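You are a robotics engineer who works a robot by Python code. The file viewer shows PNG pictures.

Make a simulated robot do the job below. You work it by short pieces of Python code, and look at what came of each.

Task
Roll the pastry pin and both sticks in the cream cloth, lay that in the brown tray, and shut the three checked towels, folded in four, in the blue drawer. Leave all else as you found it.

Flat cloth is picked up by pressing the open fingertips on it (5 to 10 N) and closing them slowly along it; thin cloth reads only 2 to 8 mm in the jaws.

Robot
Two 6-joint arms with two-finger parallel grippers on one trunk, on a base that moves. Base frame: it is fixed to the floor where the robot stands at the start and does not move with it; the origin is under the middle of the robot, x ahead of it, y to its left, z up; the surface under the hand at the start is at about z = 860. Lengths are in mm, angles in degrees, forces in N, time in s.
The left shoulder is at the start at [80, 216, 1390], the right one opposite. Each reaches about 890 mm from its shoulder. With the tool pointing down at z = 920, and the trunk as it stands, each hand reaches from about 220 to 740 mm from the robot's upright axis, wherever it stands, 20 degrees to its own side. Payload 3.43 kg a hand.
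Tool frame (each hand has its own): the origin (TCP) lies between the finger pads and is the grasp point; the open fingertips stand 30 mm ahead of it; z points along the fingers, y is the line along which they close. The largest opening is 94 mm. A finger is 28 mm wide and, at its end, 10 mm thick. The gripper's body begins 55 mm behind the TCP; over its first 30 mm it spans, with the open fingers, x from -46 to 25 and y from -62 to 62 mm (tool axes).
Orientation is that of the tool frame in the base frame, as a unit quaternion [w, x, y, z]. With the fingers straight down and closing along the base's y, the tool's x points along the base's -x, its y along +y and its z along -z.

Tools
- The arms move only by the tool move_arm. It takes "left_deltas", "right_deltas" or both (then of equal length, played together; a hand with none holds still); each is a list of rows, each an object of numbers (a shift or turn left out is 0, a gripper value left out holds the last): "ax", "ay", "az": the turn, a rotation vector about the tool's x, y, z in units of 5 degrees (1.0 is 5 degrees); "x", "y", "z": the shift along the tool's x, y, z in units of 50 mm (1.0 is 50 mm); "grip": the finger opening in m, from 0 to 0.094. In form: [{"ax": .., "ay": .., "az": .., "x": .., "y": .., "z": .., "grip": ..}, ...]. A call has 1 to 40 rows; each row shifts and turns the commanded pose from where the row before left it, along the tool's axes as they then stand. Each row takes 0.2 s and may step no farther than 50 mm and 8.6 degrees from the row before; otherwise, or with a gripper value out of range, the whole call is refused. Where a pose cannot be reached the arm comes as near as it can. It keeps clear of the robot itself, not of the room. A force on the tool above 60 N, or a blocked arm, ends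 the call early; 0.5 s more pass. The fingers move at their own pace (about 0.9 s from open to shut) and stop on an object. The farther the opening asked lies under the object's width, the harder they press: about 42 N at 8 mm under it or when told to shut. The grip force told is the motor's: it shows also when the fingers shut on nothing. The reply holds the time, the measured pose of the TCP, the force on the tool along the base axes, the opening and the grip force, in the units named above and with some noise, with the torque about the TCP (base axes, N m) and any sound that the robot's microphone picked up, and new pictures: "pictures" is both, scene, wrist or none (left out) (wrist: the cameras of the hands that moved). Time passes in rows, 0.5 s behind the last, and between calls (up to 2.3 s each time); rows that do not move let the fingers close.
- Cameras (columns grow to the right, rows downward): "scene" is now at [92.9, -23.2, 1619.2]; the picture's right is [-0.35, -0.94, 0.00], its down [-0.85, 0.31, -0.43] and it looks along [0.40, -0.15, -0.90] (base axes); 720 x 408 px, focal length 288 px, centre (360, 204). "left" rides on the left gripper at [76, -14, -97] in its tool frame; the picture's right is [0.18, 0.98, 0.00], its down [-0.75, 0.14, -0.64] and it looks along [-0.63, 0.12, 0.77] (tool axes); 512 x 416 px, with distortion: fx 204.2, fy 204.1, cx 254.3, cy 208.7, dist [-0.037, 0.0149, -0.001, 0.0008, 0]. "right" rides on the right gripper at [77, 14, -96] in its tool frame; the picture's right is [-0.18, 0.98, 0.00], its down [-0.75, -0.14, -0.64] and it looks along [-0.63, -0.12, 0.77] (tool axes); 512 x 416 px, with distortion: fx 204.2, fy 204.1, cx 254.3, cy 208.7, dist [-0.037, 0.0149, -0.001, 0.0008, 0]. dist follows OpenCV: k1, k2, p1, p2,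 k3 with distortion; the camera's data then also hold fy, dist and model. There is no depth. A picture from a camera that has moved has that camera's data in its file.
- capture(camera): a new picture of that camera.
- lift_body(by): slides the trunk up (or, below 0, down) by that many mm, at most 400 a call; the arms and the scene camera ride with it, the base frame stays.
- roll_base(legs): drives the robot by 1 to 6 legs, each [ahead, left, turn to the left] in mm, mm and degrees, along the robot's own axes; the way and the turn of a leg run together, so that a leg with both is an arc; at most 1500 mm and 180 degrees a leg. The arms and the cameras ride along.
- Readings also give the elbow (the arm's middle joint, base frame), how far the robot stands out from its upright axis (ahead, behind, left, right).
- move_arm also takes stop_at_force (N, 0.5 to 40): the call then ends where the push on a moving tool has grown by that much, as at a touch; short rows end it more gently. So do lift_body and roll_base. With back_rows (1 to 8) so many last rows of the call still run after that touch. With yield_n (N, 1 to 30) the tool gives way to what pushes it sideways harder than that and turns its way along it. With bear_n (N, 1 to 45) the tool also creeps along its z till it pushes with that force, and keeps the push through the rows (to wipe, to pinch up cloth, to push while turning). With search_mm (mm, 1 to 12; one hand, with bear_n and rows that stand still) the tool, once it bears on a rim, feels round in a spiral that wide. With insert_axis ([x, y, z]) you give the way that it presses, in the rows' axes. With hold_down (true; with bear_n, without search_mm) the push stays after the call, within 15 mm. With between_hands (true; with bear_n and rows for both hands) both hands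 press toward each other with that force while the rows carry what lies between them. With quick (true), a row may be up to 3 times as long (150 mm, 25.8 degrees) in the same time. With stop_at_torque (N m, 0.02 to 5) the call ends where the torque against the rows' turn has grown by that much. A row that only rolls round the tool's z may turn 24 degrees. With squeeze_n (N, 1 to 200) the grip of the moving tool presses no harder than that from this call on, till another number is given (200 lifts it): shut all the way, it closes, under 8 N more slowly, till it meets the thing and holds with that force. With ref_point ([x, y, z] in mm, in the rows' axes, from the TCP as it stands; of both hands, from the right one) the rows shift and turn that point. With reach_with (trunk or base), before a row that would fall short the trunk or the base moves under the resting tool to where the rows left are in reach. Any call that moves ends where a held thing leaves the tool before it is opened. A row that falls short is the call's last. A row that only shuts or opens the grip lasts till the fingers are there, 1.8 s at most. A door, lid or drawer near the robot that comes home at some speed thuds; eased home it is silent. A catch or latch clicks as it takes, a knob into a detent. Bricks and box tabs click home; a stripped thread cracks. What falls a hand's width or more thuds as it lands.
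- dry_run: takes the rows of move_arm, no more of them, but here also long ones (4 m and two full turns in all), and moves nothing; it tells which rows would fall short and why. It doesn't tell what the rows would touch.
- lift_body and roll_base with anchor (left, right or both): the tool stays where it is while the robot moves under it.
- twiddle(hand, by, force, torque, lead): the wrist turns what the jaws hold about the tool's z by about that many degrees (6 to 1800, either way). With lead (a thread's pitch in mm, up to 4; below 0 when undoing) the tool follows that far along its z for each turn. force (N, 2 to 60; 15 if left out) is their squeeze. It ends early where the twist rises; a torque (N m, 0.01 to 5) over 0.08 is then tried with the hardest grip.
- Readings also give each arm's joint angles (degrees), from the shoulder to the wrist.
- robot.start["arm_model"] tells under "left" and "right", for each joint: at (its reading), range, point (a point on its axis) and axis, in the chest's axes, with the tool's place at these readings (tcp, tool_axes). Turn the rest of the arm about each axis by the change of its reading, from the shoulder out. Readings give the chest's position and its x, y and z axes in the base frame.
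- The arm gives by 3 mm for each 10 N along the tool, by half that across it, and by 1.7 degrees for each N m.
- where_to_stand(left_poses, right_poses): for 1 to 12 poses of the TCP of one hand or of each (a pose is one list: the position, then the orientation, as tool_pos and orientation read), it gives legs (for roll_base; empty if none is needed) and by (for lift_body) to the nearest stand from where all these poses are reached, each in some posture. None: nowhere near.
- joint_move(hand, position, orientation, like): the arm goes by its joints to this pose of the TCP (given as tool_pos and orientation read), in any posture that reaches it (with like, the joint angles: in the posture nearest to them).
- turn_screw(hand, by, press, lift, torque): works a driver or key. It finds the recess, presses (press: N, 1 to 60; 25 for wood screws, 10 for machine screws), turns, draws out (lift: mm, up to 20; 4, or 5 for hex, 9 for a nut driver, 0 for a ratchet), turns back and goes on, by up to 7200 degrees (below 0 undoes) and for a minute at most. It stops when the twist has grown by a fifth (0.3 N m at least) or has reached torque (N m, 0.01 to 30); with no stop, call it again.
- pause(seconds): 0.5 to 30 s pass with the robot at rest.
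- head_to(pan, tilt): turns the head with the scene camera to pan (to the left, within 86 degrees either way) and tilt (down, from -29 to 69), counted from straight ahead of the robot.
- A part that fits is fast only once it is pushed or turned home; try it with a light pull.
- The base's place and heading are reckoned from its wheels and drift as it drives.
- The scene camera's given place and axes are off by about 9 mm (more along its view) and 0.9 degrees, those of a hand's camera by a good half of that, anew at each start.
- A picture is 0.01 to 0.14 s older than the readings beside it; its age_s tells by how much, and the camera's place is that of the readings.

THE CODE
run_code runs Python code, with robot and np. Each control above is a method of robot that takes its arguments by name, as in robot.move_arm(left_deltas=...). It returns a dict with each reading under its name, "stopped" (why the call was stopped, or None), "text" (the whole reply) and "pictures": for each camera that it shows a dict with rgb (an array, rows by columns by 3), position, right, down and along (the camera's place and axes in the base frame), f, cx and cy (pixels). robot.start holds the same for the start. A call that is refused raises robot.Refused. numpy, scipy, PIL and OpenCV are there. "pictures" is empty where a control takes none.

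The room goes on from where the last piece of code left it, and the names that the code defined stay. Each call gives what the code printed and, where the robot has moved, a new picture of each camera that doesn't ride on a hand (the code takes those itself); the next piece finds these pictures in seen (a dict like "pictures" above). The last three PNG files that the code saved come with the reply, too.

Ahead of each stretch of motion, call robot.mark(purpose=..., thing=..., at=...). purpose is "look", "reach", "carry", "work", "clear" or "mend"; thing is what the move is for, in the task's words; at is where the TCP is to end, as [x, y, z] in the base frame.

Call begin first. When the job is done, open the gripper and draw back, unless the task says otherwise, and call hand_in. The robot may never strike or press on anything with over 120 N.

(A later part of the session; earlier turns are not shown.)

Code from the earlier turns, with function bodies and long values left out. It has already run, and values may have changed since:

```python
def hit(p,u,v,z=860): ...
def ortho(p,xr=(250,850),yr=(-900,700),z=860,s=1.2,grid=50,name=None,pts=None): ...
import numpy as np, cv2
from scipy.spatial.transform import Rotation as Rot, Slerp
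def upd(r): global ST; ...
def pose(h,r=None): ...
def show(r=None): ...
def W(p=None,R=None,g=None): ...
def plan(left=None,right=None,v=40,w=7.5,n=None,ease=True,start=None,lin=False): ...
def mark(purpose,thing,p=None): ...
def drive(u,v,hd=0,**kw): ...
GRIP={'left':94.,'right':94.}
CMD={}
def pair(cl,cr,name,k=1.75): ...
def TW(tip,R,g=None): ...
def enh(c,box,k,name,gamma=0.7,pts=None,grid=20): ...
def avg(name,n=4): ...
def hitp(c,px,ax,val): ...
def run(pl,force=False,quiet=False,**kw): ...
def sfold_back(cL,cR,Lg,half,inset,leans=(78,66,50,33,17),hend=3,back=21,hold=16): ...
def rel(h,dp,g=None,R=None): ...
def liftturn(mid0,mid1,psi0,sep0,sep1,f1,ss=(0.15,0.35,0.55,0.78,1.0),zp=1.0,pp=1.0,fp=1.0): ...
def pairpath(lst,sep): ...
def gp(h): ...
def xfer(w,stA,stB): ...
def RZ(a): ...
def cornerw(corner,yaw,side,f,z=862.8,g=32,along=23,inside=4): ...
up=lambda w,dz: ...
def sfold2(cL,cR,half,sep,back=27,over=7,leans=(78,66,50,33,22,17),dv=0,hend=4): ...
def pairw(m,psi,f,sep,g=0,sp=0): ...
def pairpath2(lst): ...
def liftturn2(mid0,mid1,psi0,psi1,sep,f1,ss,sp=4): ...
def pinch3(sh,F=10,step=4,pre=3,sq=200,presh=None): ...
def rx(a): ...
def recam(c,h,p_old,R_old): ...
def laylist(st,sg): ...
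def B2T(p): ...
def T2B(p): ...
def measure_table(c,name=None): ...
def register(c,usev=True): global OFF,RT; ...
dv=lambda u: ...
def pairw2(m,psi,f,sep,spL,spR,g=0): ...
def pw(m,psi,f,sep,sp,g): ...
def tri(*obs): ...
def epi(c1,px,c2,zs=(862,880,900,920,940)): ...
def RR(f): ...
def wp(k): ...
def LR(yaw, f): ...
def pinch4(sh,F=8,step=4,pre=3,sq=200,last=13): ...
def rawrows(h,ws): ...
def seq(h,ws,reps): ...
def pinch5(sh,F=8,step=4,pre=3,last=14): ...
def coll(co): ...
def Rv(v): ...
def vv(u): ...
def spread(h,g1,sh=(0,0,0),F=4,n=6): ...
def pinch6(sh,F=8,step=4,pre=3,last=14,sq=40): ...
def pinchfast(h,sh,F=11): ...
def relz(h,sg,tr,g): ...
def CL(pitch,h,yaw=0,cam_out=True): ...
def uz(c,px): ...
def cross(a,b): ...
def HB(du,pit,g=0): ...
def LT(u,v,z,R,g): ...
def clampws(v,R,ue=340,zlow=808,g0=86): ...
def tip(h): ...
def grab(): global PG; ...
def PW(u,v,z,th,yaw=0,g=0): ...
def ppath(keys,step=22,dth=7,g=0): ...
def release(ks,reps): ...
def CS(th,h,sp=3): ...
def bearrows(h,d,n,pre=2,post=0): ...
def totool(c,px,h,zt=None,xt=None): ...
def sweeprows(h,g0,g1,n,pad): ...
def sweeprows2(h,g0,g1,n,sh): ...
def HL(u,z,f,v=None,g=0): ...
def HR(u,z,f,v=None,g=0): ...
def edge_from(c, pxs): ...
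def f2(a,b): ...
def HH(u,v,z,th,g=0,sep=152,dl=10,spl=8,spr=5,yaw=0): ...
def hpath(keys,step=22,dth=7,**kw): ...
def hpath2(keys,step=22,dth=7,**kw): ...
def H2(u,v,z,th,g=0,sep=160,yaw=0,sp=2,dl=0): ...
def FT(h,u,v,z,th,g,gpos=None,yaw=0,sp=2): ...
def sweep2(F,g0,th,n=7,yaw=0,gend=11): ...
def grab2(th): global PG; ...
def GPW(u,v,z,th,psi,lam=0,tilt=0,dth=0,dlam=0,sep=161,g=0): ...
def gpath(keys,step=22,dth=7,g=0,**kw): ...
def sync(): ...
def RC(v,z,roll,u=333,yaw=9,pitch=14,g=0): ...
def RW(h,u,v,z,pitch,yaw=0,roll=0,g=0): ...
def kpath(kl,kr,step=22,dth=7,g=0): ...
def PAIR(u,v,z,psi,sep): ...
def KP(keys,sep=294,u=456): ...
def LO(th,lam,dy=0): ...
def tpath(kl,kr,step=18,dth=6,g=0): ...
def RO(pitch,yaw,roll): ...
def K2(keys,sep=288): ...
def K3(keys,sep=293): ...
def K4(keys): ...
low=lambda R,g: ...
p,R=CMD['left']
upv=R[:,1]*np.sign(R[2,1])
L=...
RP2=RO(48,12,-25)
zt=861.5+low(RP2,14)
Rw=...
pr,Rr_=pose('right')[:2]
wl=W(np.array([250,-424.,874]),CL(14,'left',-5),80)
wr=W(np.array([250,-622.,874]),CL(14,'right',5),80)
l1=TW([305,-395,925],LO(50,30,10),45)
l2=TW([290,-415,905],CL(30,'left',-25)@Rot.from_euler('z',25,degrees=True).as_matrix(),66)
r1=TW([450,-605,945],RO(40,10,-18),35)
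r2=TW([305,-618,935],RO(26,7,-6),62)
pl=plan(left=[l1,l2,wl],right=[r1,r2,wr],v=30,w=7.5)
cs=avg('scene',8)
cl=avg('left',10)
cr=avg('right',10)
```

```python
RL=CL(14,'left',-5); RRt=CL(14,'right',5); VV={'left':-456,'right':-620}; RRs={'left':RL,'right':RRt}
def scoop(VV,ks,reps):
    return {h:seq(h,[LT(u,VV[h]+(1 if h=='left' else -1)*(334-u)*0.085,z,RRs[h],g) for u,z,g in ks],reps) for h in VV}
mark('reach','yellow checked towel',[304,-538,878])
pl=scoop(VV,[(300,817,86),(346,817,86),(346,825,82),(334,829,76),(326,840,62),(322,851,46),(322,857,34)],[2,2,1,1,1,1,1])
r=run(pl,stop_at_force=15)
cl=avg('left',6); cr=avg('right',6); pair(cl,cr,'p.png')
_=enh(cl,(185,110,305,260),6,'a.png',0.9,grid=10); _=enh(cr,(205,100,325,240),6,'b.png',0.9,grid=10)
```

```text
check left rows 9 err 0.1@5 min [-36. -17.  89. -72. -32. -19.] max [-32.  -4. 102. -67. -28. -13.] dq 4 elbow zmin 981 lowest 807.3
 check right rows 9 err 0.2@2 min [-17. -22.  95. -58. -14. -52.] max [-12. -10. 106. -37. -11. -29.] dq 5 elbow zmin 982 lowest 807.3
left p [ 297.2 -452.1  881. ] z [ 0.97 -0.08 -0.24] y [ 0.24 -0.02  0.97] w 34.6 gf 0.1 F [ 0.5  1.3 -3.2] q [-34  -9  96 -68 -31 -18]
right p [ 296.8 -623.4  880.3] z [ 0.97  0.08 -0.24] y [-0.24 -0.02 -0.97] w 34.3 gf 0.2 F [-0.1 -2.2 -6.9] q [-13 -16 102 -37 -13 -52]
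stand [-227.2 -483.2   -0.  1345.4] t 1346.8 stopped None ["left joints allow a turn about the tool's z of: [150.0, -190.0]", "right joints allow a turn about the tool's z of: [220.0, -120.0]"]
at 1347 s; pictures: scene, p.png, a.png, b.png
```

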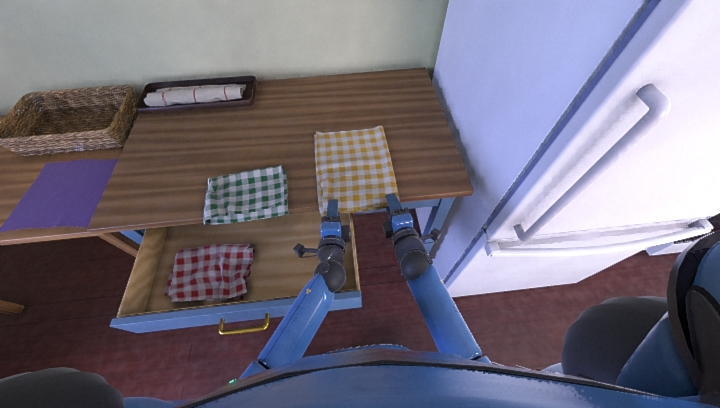

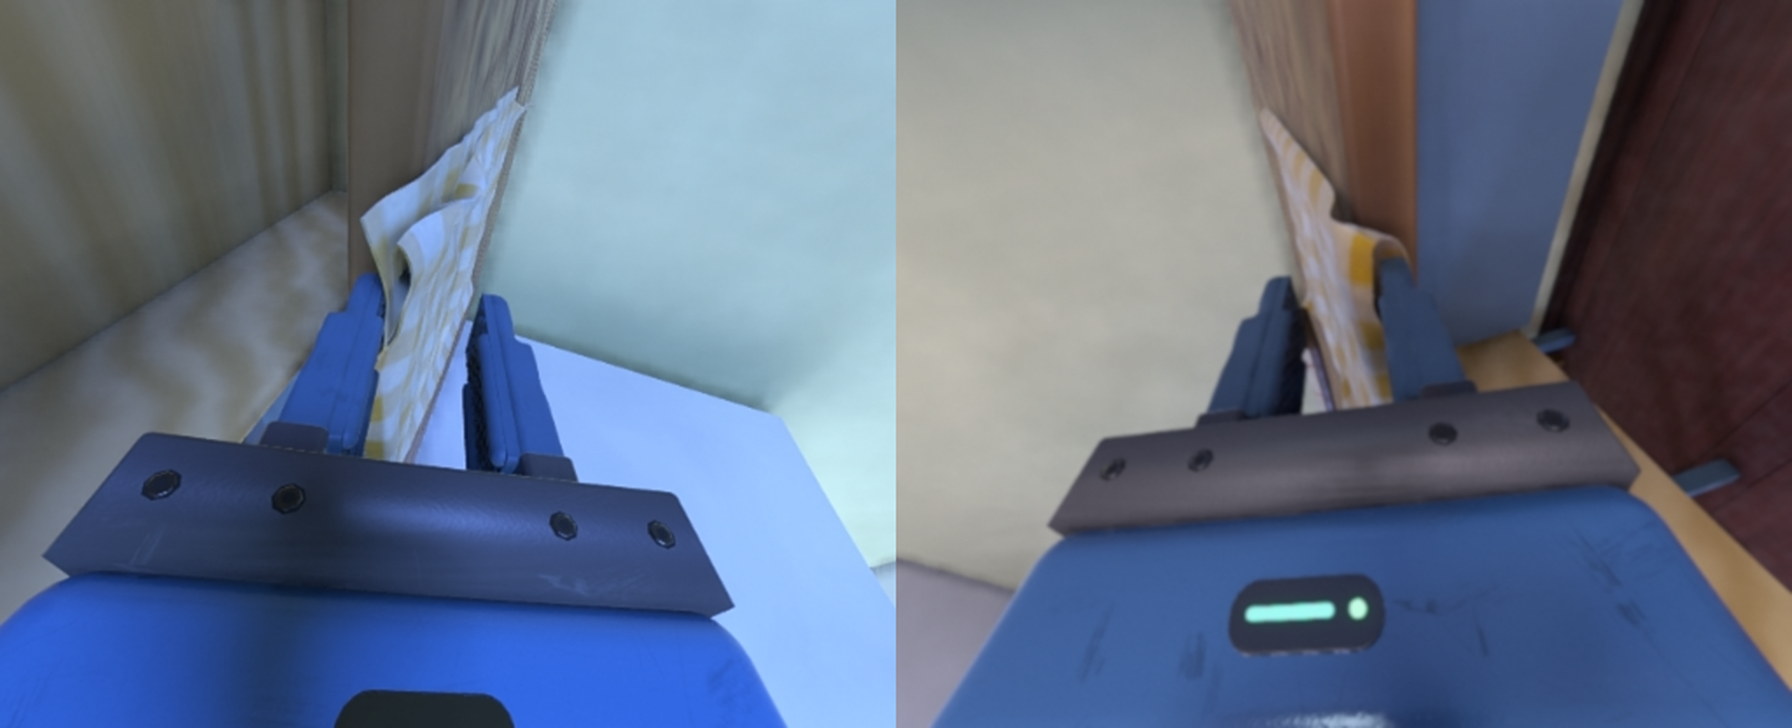

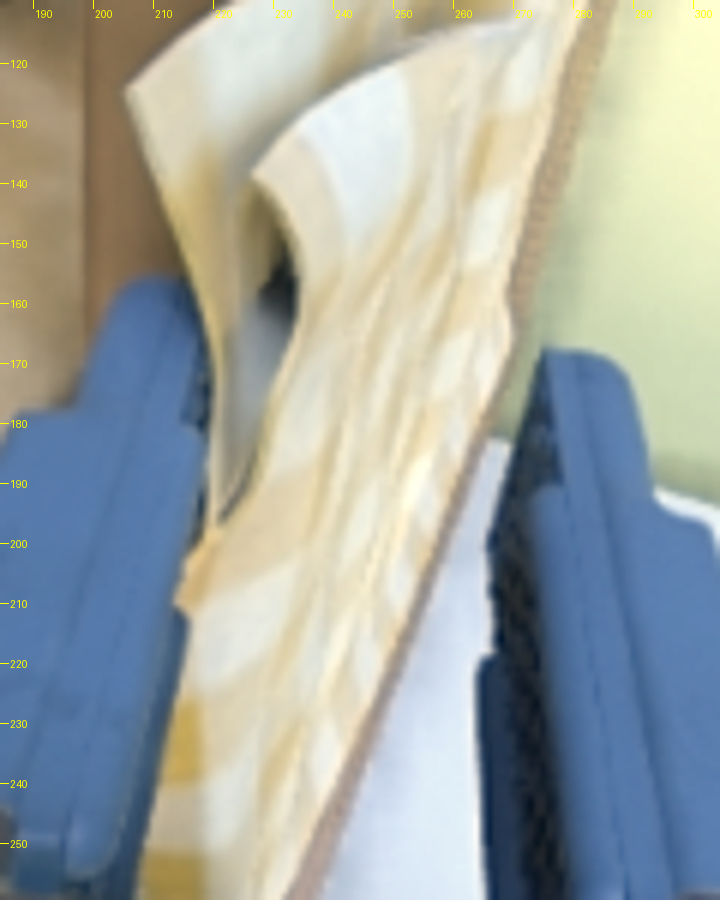

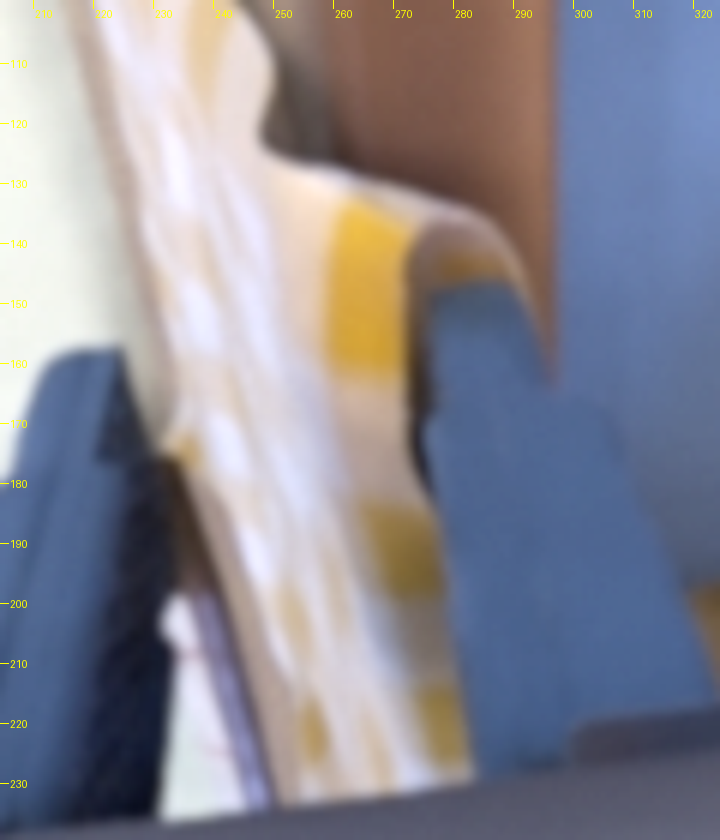

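```python
vR=-620
Rw=[LT(306,vR-2,850,RRt,44),LT(306,vR-2,816,RRt,80),LT(350,vR,816,RRt,82),LT(350,vR,824,RRt,80),LT(340,vR,828,RRt,76),LT(334.5,vR,830,RRt,72),LT(334.5,vR,846,RRt,54),LT(332,vR,857,RRt,36)]
vL=-456
Lw=[LT(323,vL,858,RL,24),LT(332,vL,861,RL,20),LT(333,vL,865,RL,12),TW([334,vL,870],RL,0)]+[TW([334,vL,870],RL,0)]*4
reps=[1,2,2,1,1,1,1,1]
r=run({'left':seq('left',Lw,reps),'right':seq('right',Rw,reps)},stop_at_force=15)
cl=avg('left',6); cr=avg('right',6); pair(cl,cr,'p.png')
_=enh(cl,(185,110,305,260),6,'a.png',0.9,grid=10); _=enh(cr,(205,100,325,240),6,'b.png',0.9,grid=10)
```

```text
check left rows 10 err 0.1@5 min [-34.  -9.  94. -68. -31. -19.] max [-34.  -7.  96. -67. -30. -18.] dq 1 elbow zmin 981 lowest 830.0
 check right rows 10 err 0.2@8 min [-14. -18.  94. -50. -14. -53.] max [-12. -10. 103. -35. -11. -38.] dq 5 elbow zmin 982 lowest 806.3
left p [ 307.2 -454.3  876.2] z [ 0.96 -0.09 -0.25] y [ 0.25 -0.02  0.97] w 2.6 gf 42.0 F [ 0.4  1.8 -1.7] q [-33  -7  94 -66 -30 -20]
right p [ 313.3 -622.2  858.7] z [ 0.96  0.08 -0.27] y [-0.27 -0.01 -0.96] w 38.2 gf 9.4 F [ -0.9  -0.5 -24.9] q [-13 -13  97 -38 -12 -50]
stand [-224.3 -483.8   -0.  1345.4] t 1351.7 stopped stopped in row 10 (right hand): the force on the tool changed by as much as was asked; the commanded pose now lies on the row's line, as far along as the tool got ["left joints allow a turn about the tool's z of: [150.0, -190.0]", "right joints allow a turn about the tool's z of: [220.0, -120.0]", "stopped in row 10 (right hand): the force on the tool changed by as much as was asked; the commanded pose now lies on the row's line, as far along as the tool got"]
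at 1352 s; pictures: scene, p.png, a.png, b.png
```

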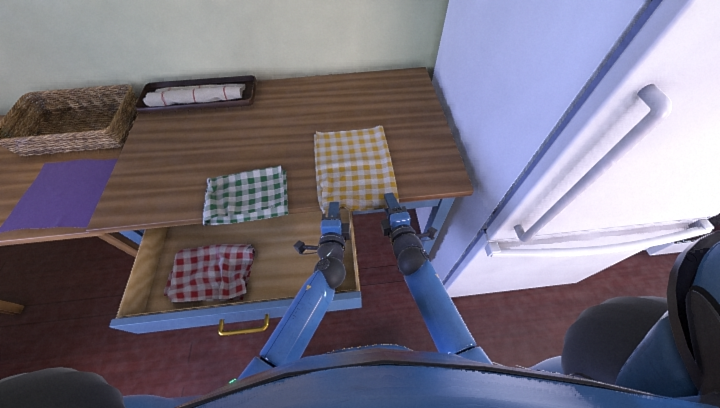

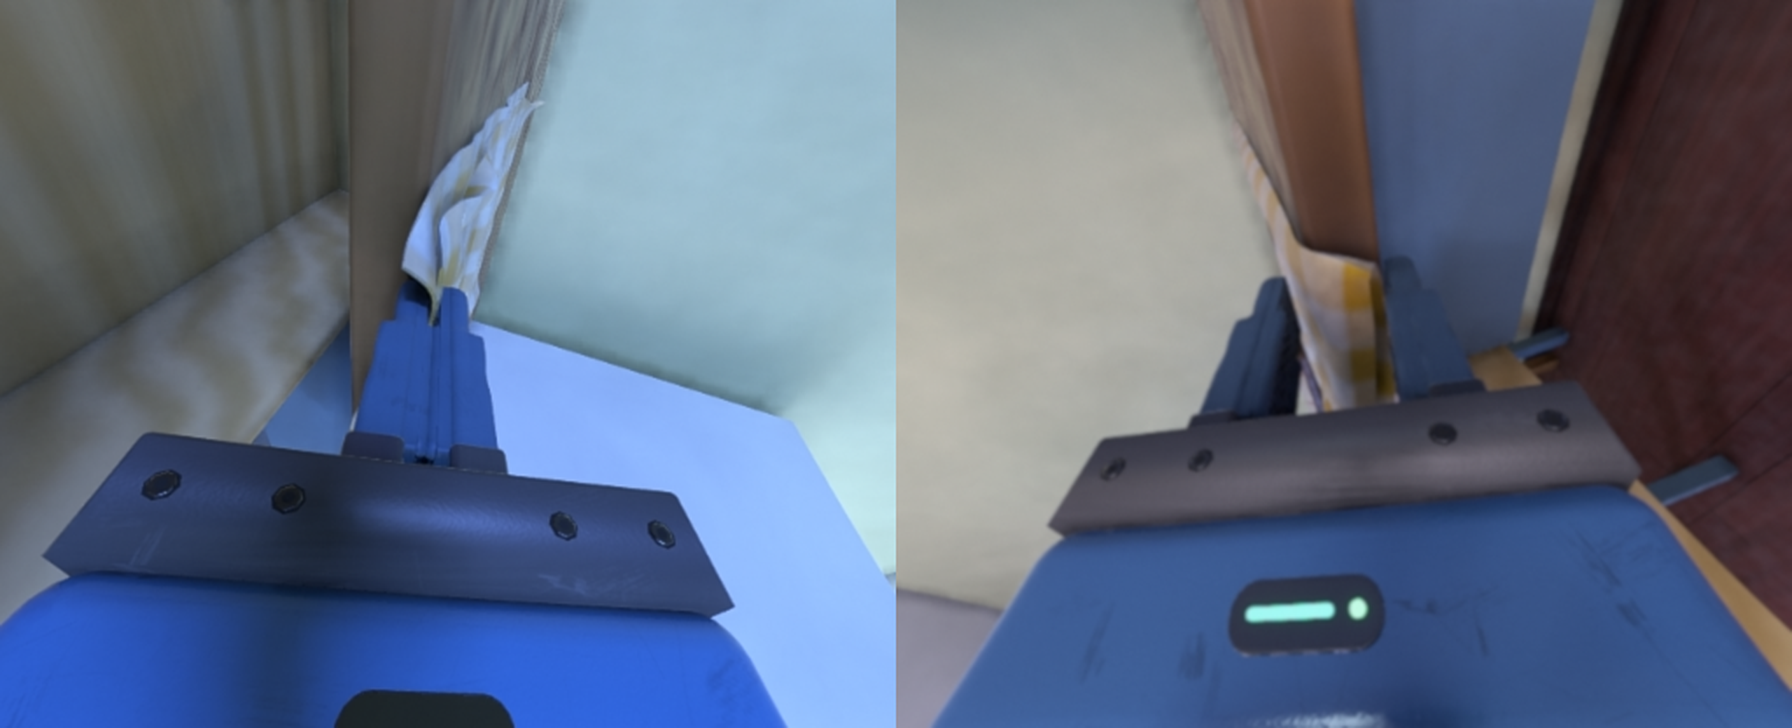

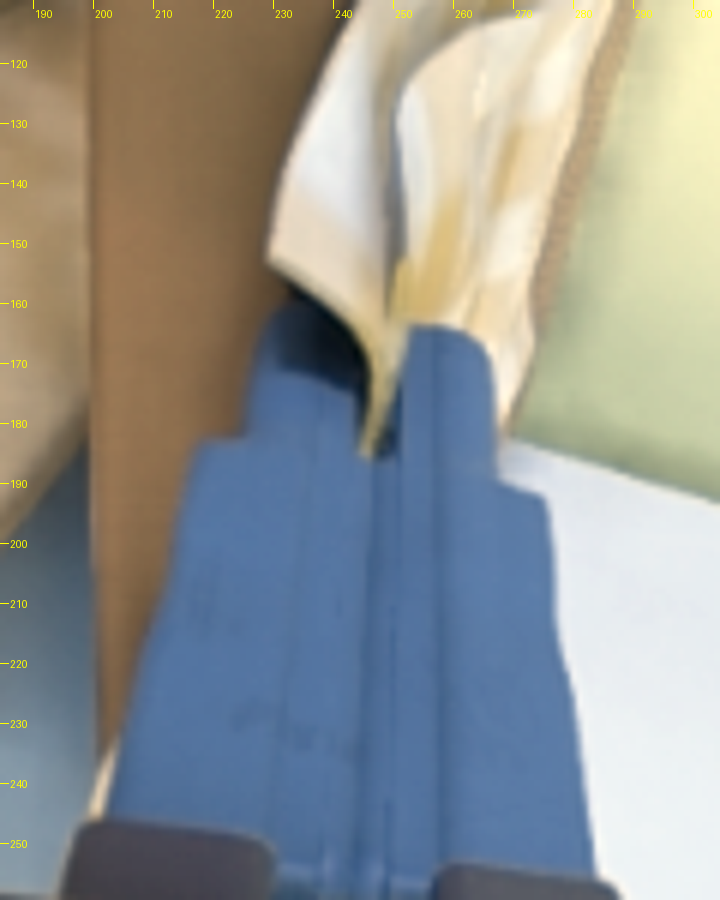

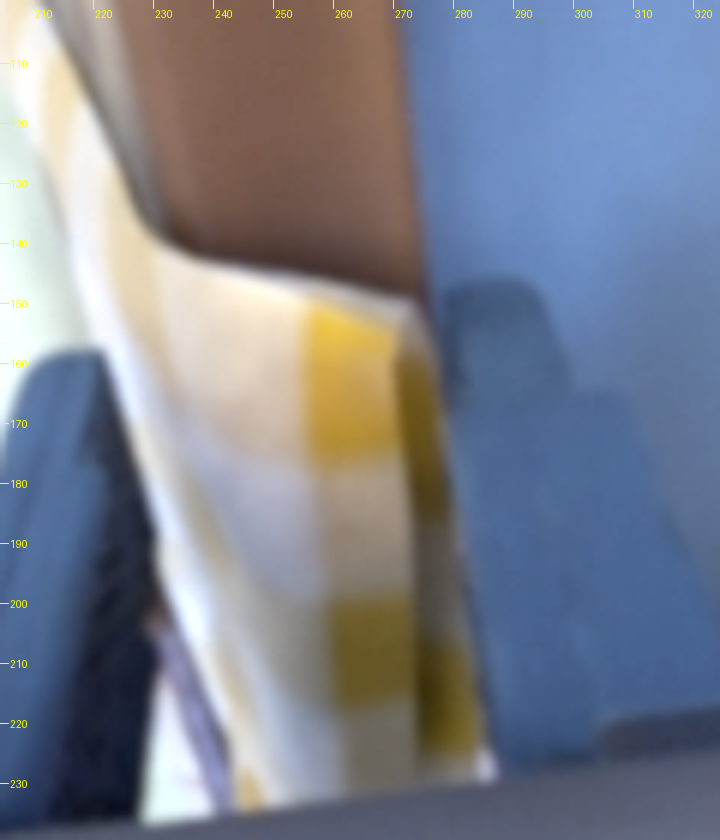

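```python
mark('mend','yellow checked towel',[304,-622,878])
GRIP['right']=38
Rw=[LT(336,vR,828,RRt,38),LT(330,vR,829,RRt,38),LT(329.5,vR,829.5,RRt,38),LT(329.5,vR,845,RRt,38),LT(329,vR,857,RRt,34)]
r=run({'right':seq('right',Rw,[1,1,1,2,2])},stop_at_force=15)
cl=avg('left',2); cr=avg('right',6); pair(cl,cr,'p.png')
_=enh(cr,(205,100,325,240),6,'b.png',0.9,grid=10)
```

```text
check right rows 7 err 0.2@4 min [-13. -15.  95. -53. -14. -51.] max [-13. -13. 102. -38. -10. -36.] dq 14 elbow zmin 984 lowest 806.8
left p [ 305.6 -453.8  877.1] z [ 0.96 -0.09 -0.25] y [ 0.25 -0.02  0.97] w 2.6 gf 42.4 F [ 1.   0.8 -1.9] q [-33  -7  94 -66 -30 -19]
right p [ 303.3 -622.1  889.6] z [ 0.97  0.09 -0.21] y [-0.21 -0.03 -0.98] w 32.9 gf 0.1 F [-1.6 -0.6 -7.8] q [-13 -15 102 -39 -12 -51]
stand [-227.3 -483.2   -0.  1345.4] t 1354.1 stopped None ["right joints allow a turn about the tool's z of: [220.0, -120.0]"]
at 1354 s; pictures: scene, p.png, b.png
```

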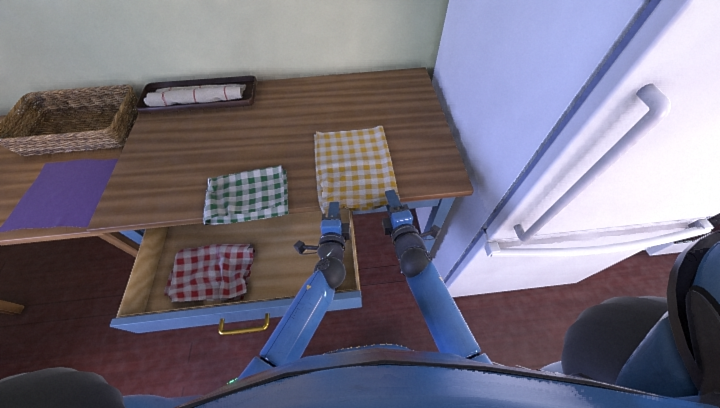

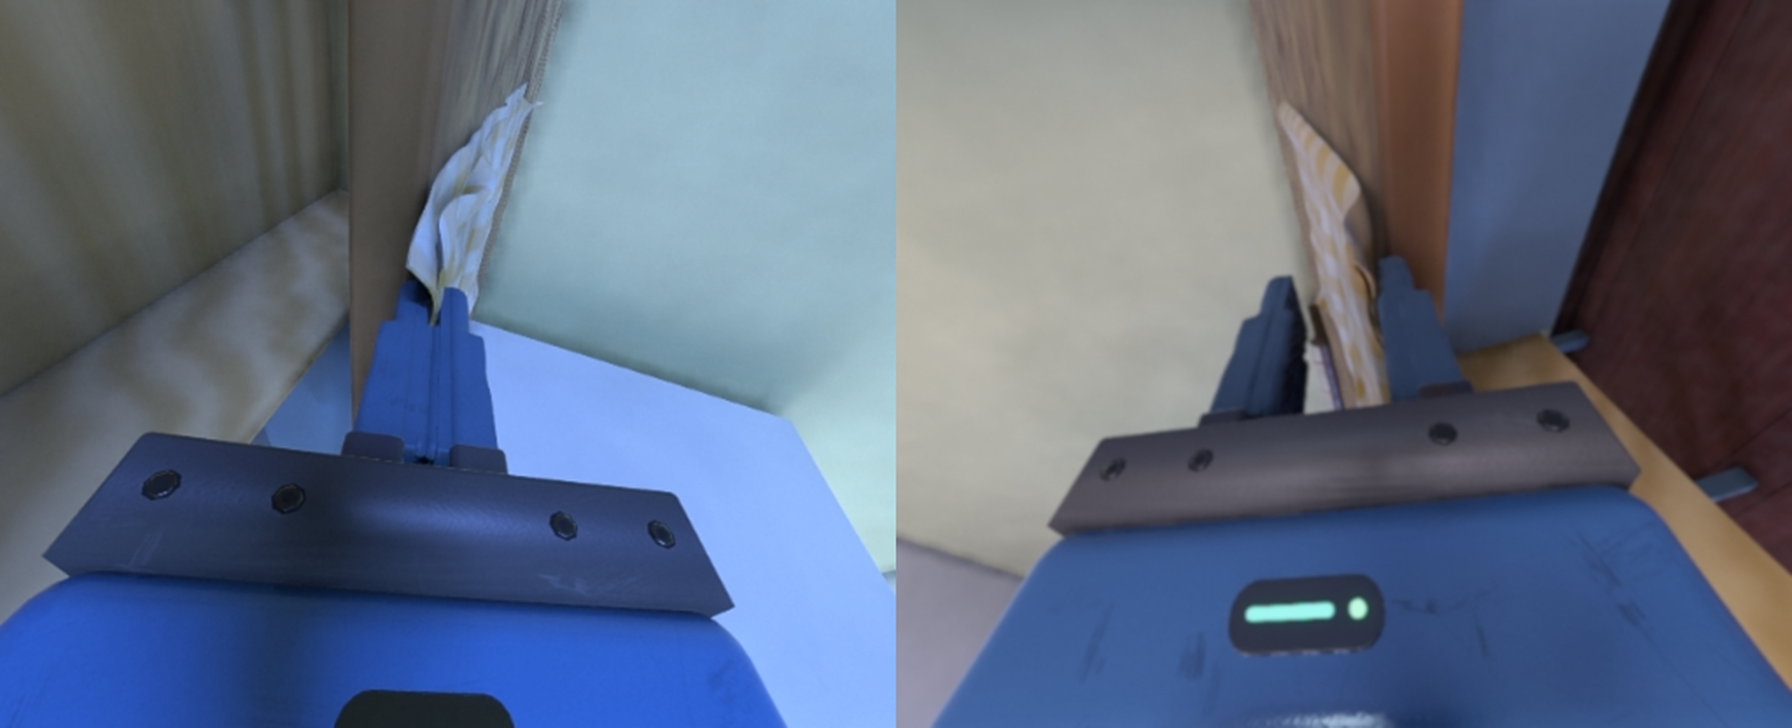

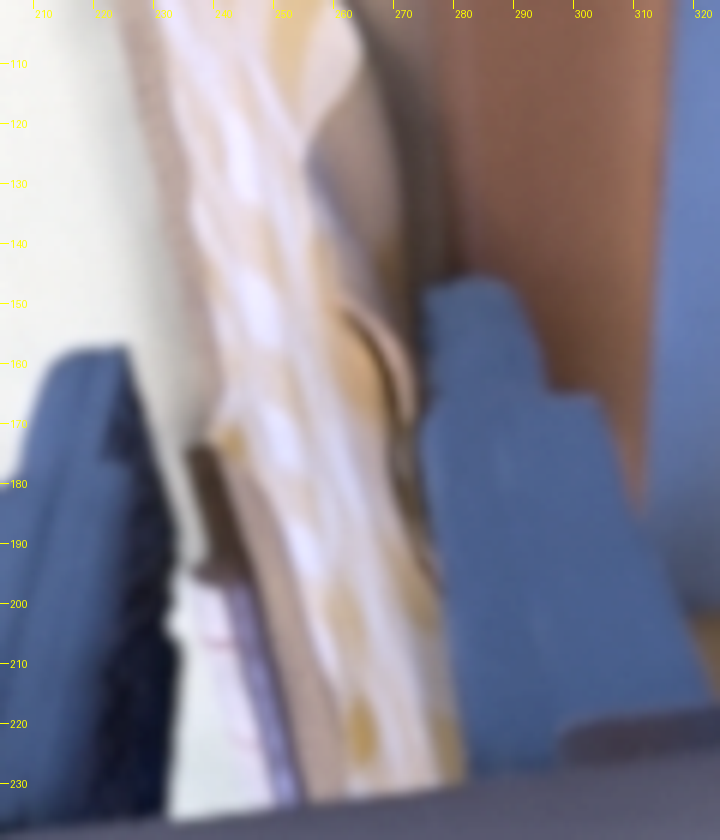

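```python
sync(); GRIP['right']=33
Rw=[LT(331,vR,866,RRt,20),LT(332,vR,868,RRt,11),TW([333,vR,873],RRt,0),TW([333,vR,873],RRt,0)]
r=run({'right':seq('right',Rw,[2,1,1,2])})
mark('carry','yellow checked towel',[305,-538,1030])
upd(robot.lift_body(by=60)); sync(); show()
cl=avg('left',3); cr=avg('right',3); pair(cl,cr,'p.png')
cs=avg('scene',6); _=enh(cs,(290,110,430,260),6,'c.png',0.9)
```

```text
check right rows 6 err 0.2@1 min [-13. -15. 101. -39. -14. -53.] max [-13. -14. 102. -35. -12. -50.] dq 2 elbow zmin 985 lowest 833.4
left p [ 305.5 -453.8  877.3] z [ 0.96 -0.09 -0.25] y [ 0.25 -0.02  0.97] w 2.6 gf 42.2 F [ 0.9  1.  -1.9] q [-33  -7  94 -66 -30 -19]
right p [ 303.8 -622.6  880.4] z [ 0.97  0.08 -0.25] y [-0.24 -0.02 -0.97] w 3.1 gf 5.8 F [-1.  -1.2 -6.2] q [-13 -14 101 -36 -14 -53]
stand [-227.4 -483.2   -0.  1345.4] t 1360.5 stopped None ["right joints allow a turn about the tool's z of: [220.0, -120.0]"]
left p [ 305.7 -453.9  936.9] z [ 0.96 -0.09 -0.25] y [ 0.25 -0.02  0.97] w 2.6 gf 42.1 F [ 0.4  1.2 -3.5] q [-33  -7  94 -66 -30 -20]
right p [ 304.4 -622.4  940.2] z [ 0.97  0.08 -0.25] y [-0.24 -0.02 -0.97] w 3.1 gf 5.1 F [-1.3 -0.1 -6.9] q [-13 -14 101 -36 -14 -53]
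stand [-227.1 -483.2   -0.  1404.9] t 1361.8 stopped None []
at 1362 s; pictures: scene, p.png, c.png
```

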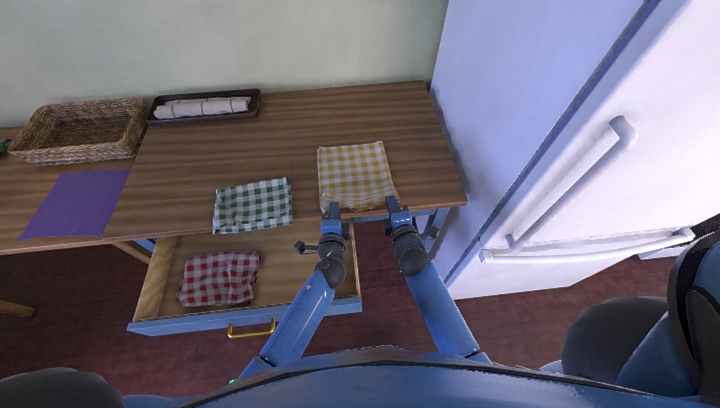

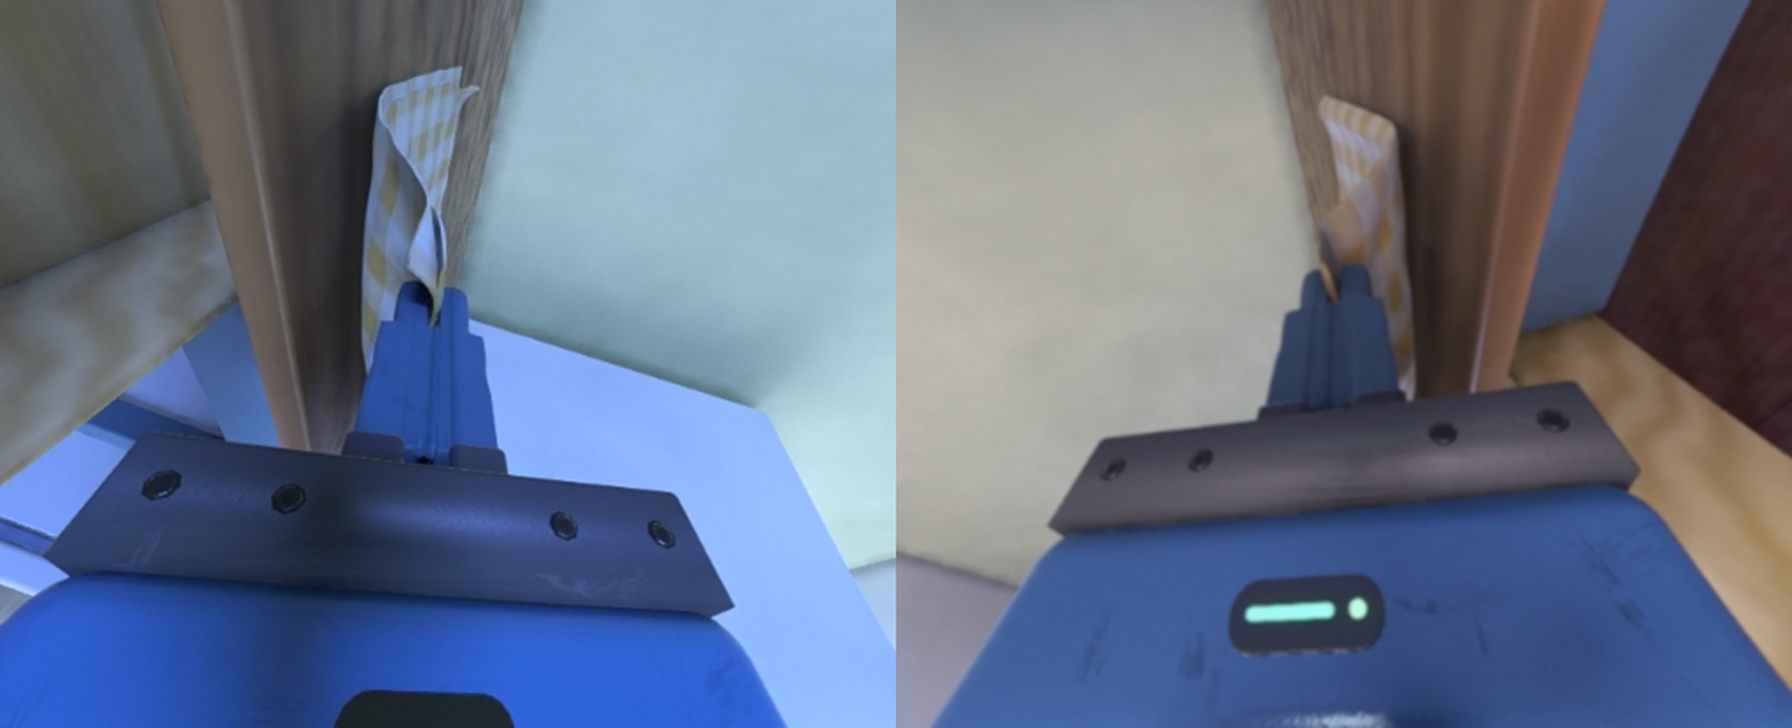

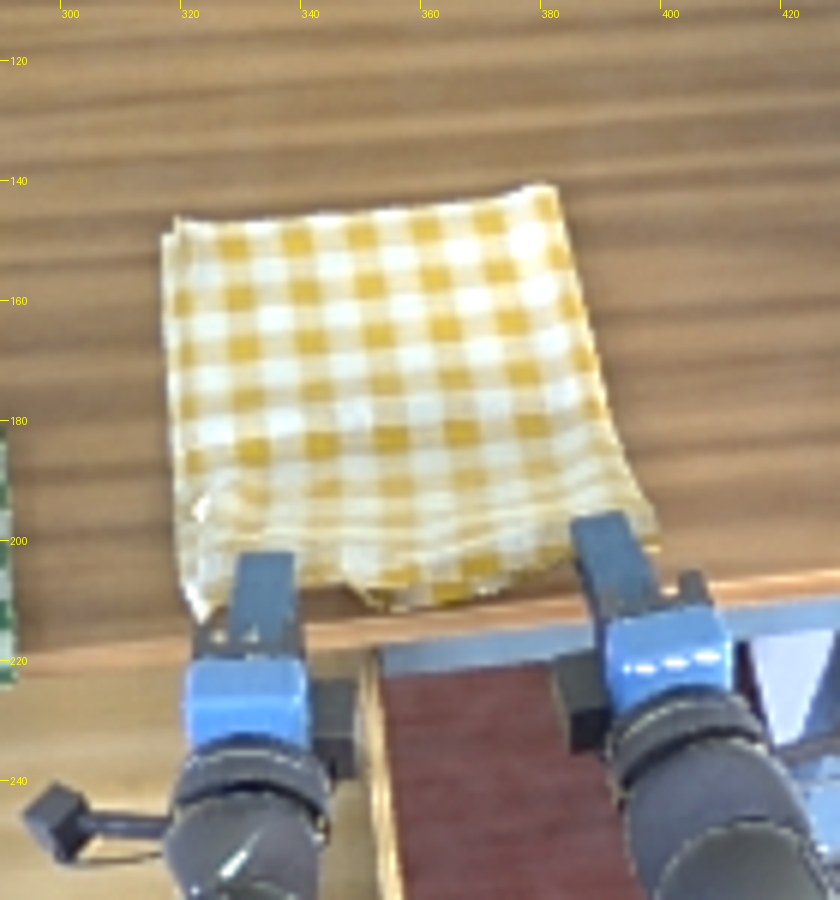

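```python
mark('carry','yellow checked towel',[258,-375,1208])
upd(robot.lift_body(by=95)); sync(); grab2(14); M=PG['M']
K=[(M[0],M[1],M[2],14,0),(345,M[1],1085,24,0),(340,M[1]+8,1160,31,0),(305,M[1]+22,1200,37,0)]
r=run(ppath(K,step=20),quiet=True)
drive(-246,-322,0); sync()
cl=avg('left',2); cr=avg('right',2); pair(cl,cr,'p.png')
cs=avg('scene',3); _=enh(cs,(240,130,440,330),5,'c.png',0.9); print(tip('left'),tip('right'))
```

```text
[ 334.3 -538.5 1026.3] 14 [  1.8 163.8  -3.5]
left p [ 260.6 -265.1 1217.5] z [ 0.79 -0.09 -0.6 ] y [ 0.6  -0.02  0.8 ] w 2.6 gf 41.8 F [ 2.3 -0.5 -3.9] q [-29   3 133 -18 -85 -72]
right p [ 260.9 -433.5 1220.4] z [ 0.79  0.08 -0.61] y [-0.61 -0.02 -0.79] w 3.1 gf 5.7 F [ 0.  -1.4 -4.7] q [-17   0 137  -9 -85 -80]
stand [-246.8 -316.3    0.  1500.3] t 1369.0 stopped None []
[ 284.40058747 -267.88743263 1199.42299032] [ 284.65418207 -431.12327198 1202.17578224]
at 1370 s; pictures: scene, p.png, c.png
```

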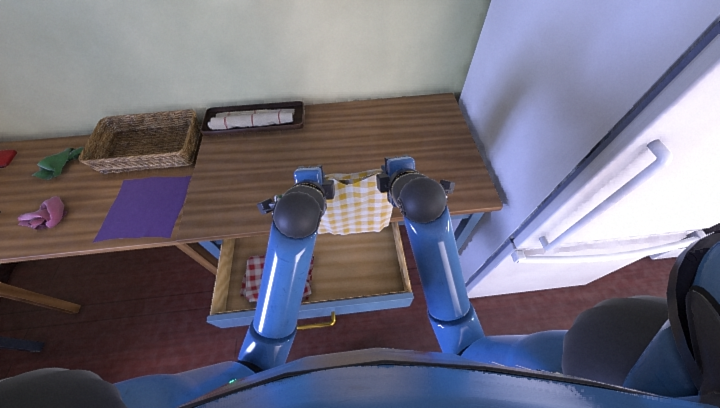

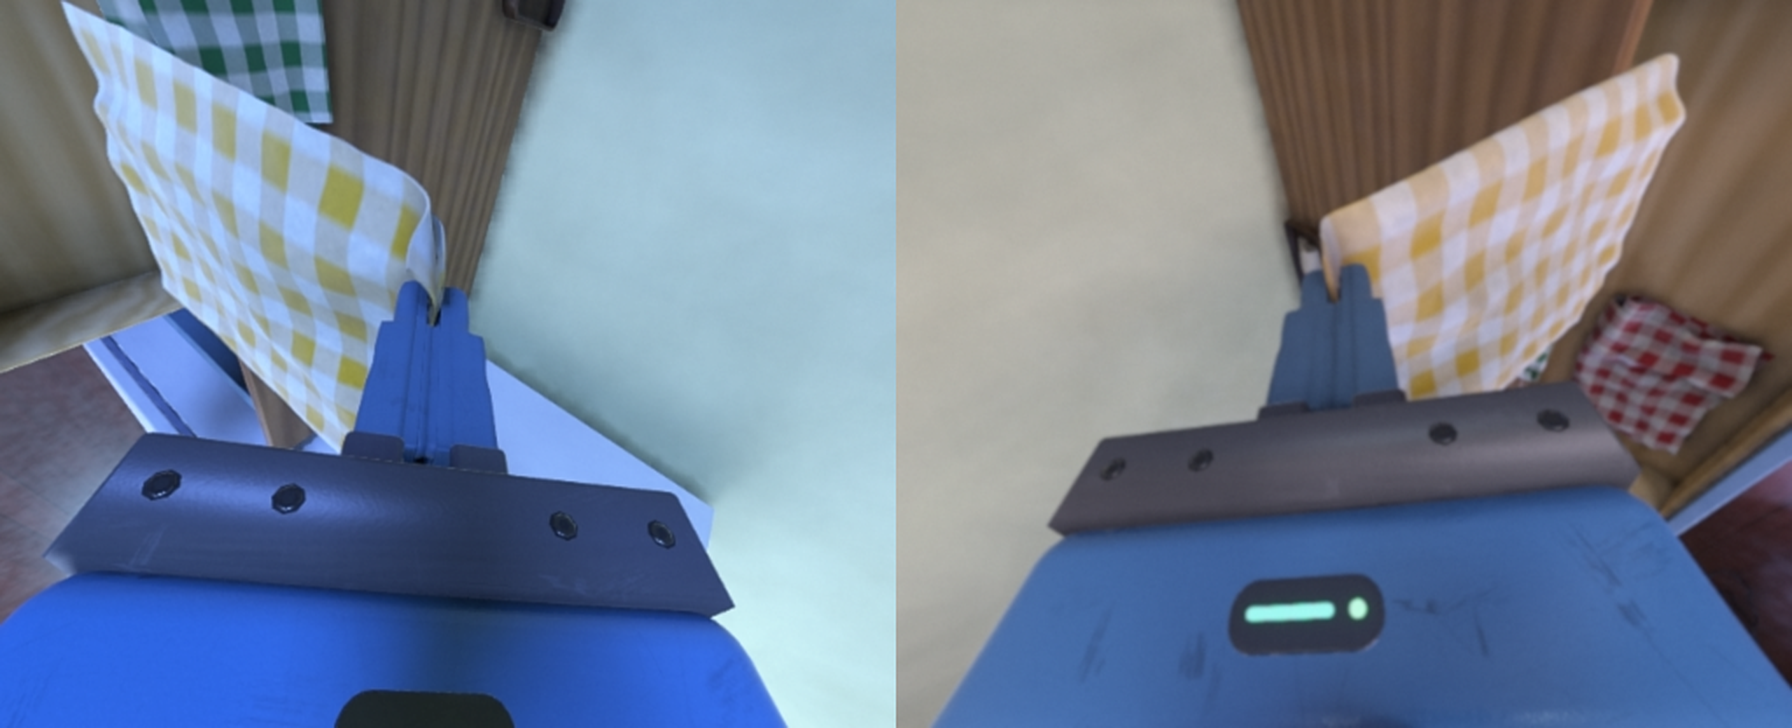

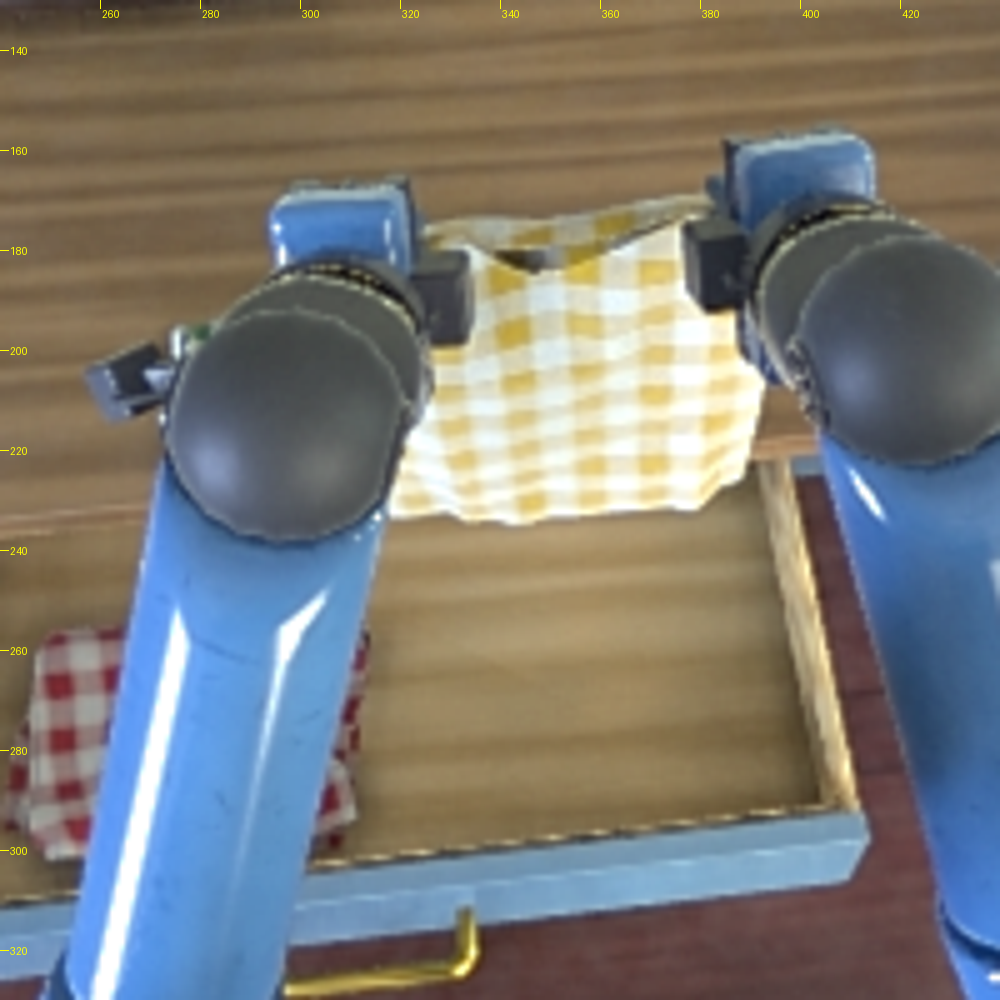

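```python
print(tri((cr,(444,31)),(cs,(389.5,226))),tri((cr,(450,66)),(cs,(379.5,232))),tri((cl,(93,162)),(cs,(379.5,232))))
print('rim front inner',[hit(cs,*p,828).round().tolist() for p in ((310,303),(400,291.5))],'right wall inner',[hit(cs,*p,828).round().tolist() for p in ((392,224),(405,288))])
print('red right edge',[hit(cs,*p,738).round().tolist() for p in ((313.5,258),(311,293))], 'table edge',[hit(cs,*p,860).round().tolist() for p in ((245,232),(400,218))])
```

```text
(array([ 294. , -460.8,  890.4]), [1.2, 1.2]) (array([ 274.5, -425.2,  890.4]), [0.6, 0.6]) (array([ 280.8, -426. ,  875.4]), [1.6, 1.6])
rim front inner [[91.0, -182.0, 828.0], [92.0, -464.0, 828.0]] right wall inner [[332.0, -482.0, 828.0], [101.0, -482.0, 828.0]]
red right edge [[275.0, -185.0, 738.0], [148.0, -173.0, 738.0]] table edge [[348.0, 28.0, 860.0], [335.0, -508.0, 860.0]]
at 1370 s; pictures: none, as the robot has not moved
```

```python
grab2(37); M=PG['M']; VC=-342
mark('carry','yellow checked towel',[102,VC,1107])
K=[(M[0],M[1],M[2],37,0),(232,-346,1176,45,0),(176,-343,1126,52,0),(123,VC,1084,50,0)]
r=run(ppath(K,step=14,dth=4))
upd(robot.pause(seconds=1.0))
cl=avg('left',2); cr=avg('right',2); pair(cl,cr,'p.png')
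cs=avg('scene',3); _=enh(cs,(240,170,440,370),5,'c.png',0.9)
```

```text
[ 284.5 -349.5 1200.8] 37 [ -0.3 163.2  -2.8]
 check left rows 16 err 0.2@8 min [-45. -22. 133. -22. -96. -72.] max [-29.   3. 140. -15. -83. -53.] dq 3 elbow zmin 1136 lowest 1075.5
 check right rows 16 err 0.2@8 min [-32. -28. 137. -16. -95. -80.] max [-17.  -0. 144.  -9. -79. -63.] dq 3 elbow zmin 1136 lowest 1078.3
left p [ 104.  -260.  1105.8] z [ 0.64 -0.09 -0.77] y [ 0.77 -0.01  0.64] w 2.6 gf 42.8 F [ 0.6  0.9 -1.4] q [-44 -22 139 -22 -84 -53]
right p [ 104.3 -428.3 1108.3] z [ 0.63  0.08 -0.77] y [-0.78 -0.02 -0.63] w 3.1 gf 5.2 F [ 0.7  0.3 -4.8] q [-32 -27 143 -16 -80 -62]
stand [-246.8 -318.8   -0.  1500.3] t 1373.5 stopped None ["left joints allow a turn about the tool's z of: [120.0, -220.0]", "right joints allow a turn about the tool's z of: [230.0, -110.0]"]
at 1375 s; pictures: scene, p.png, c.png
```

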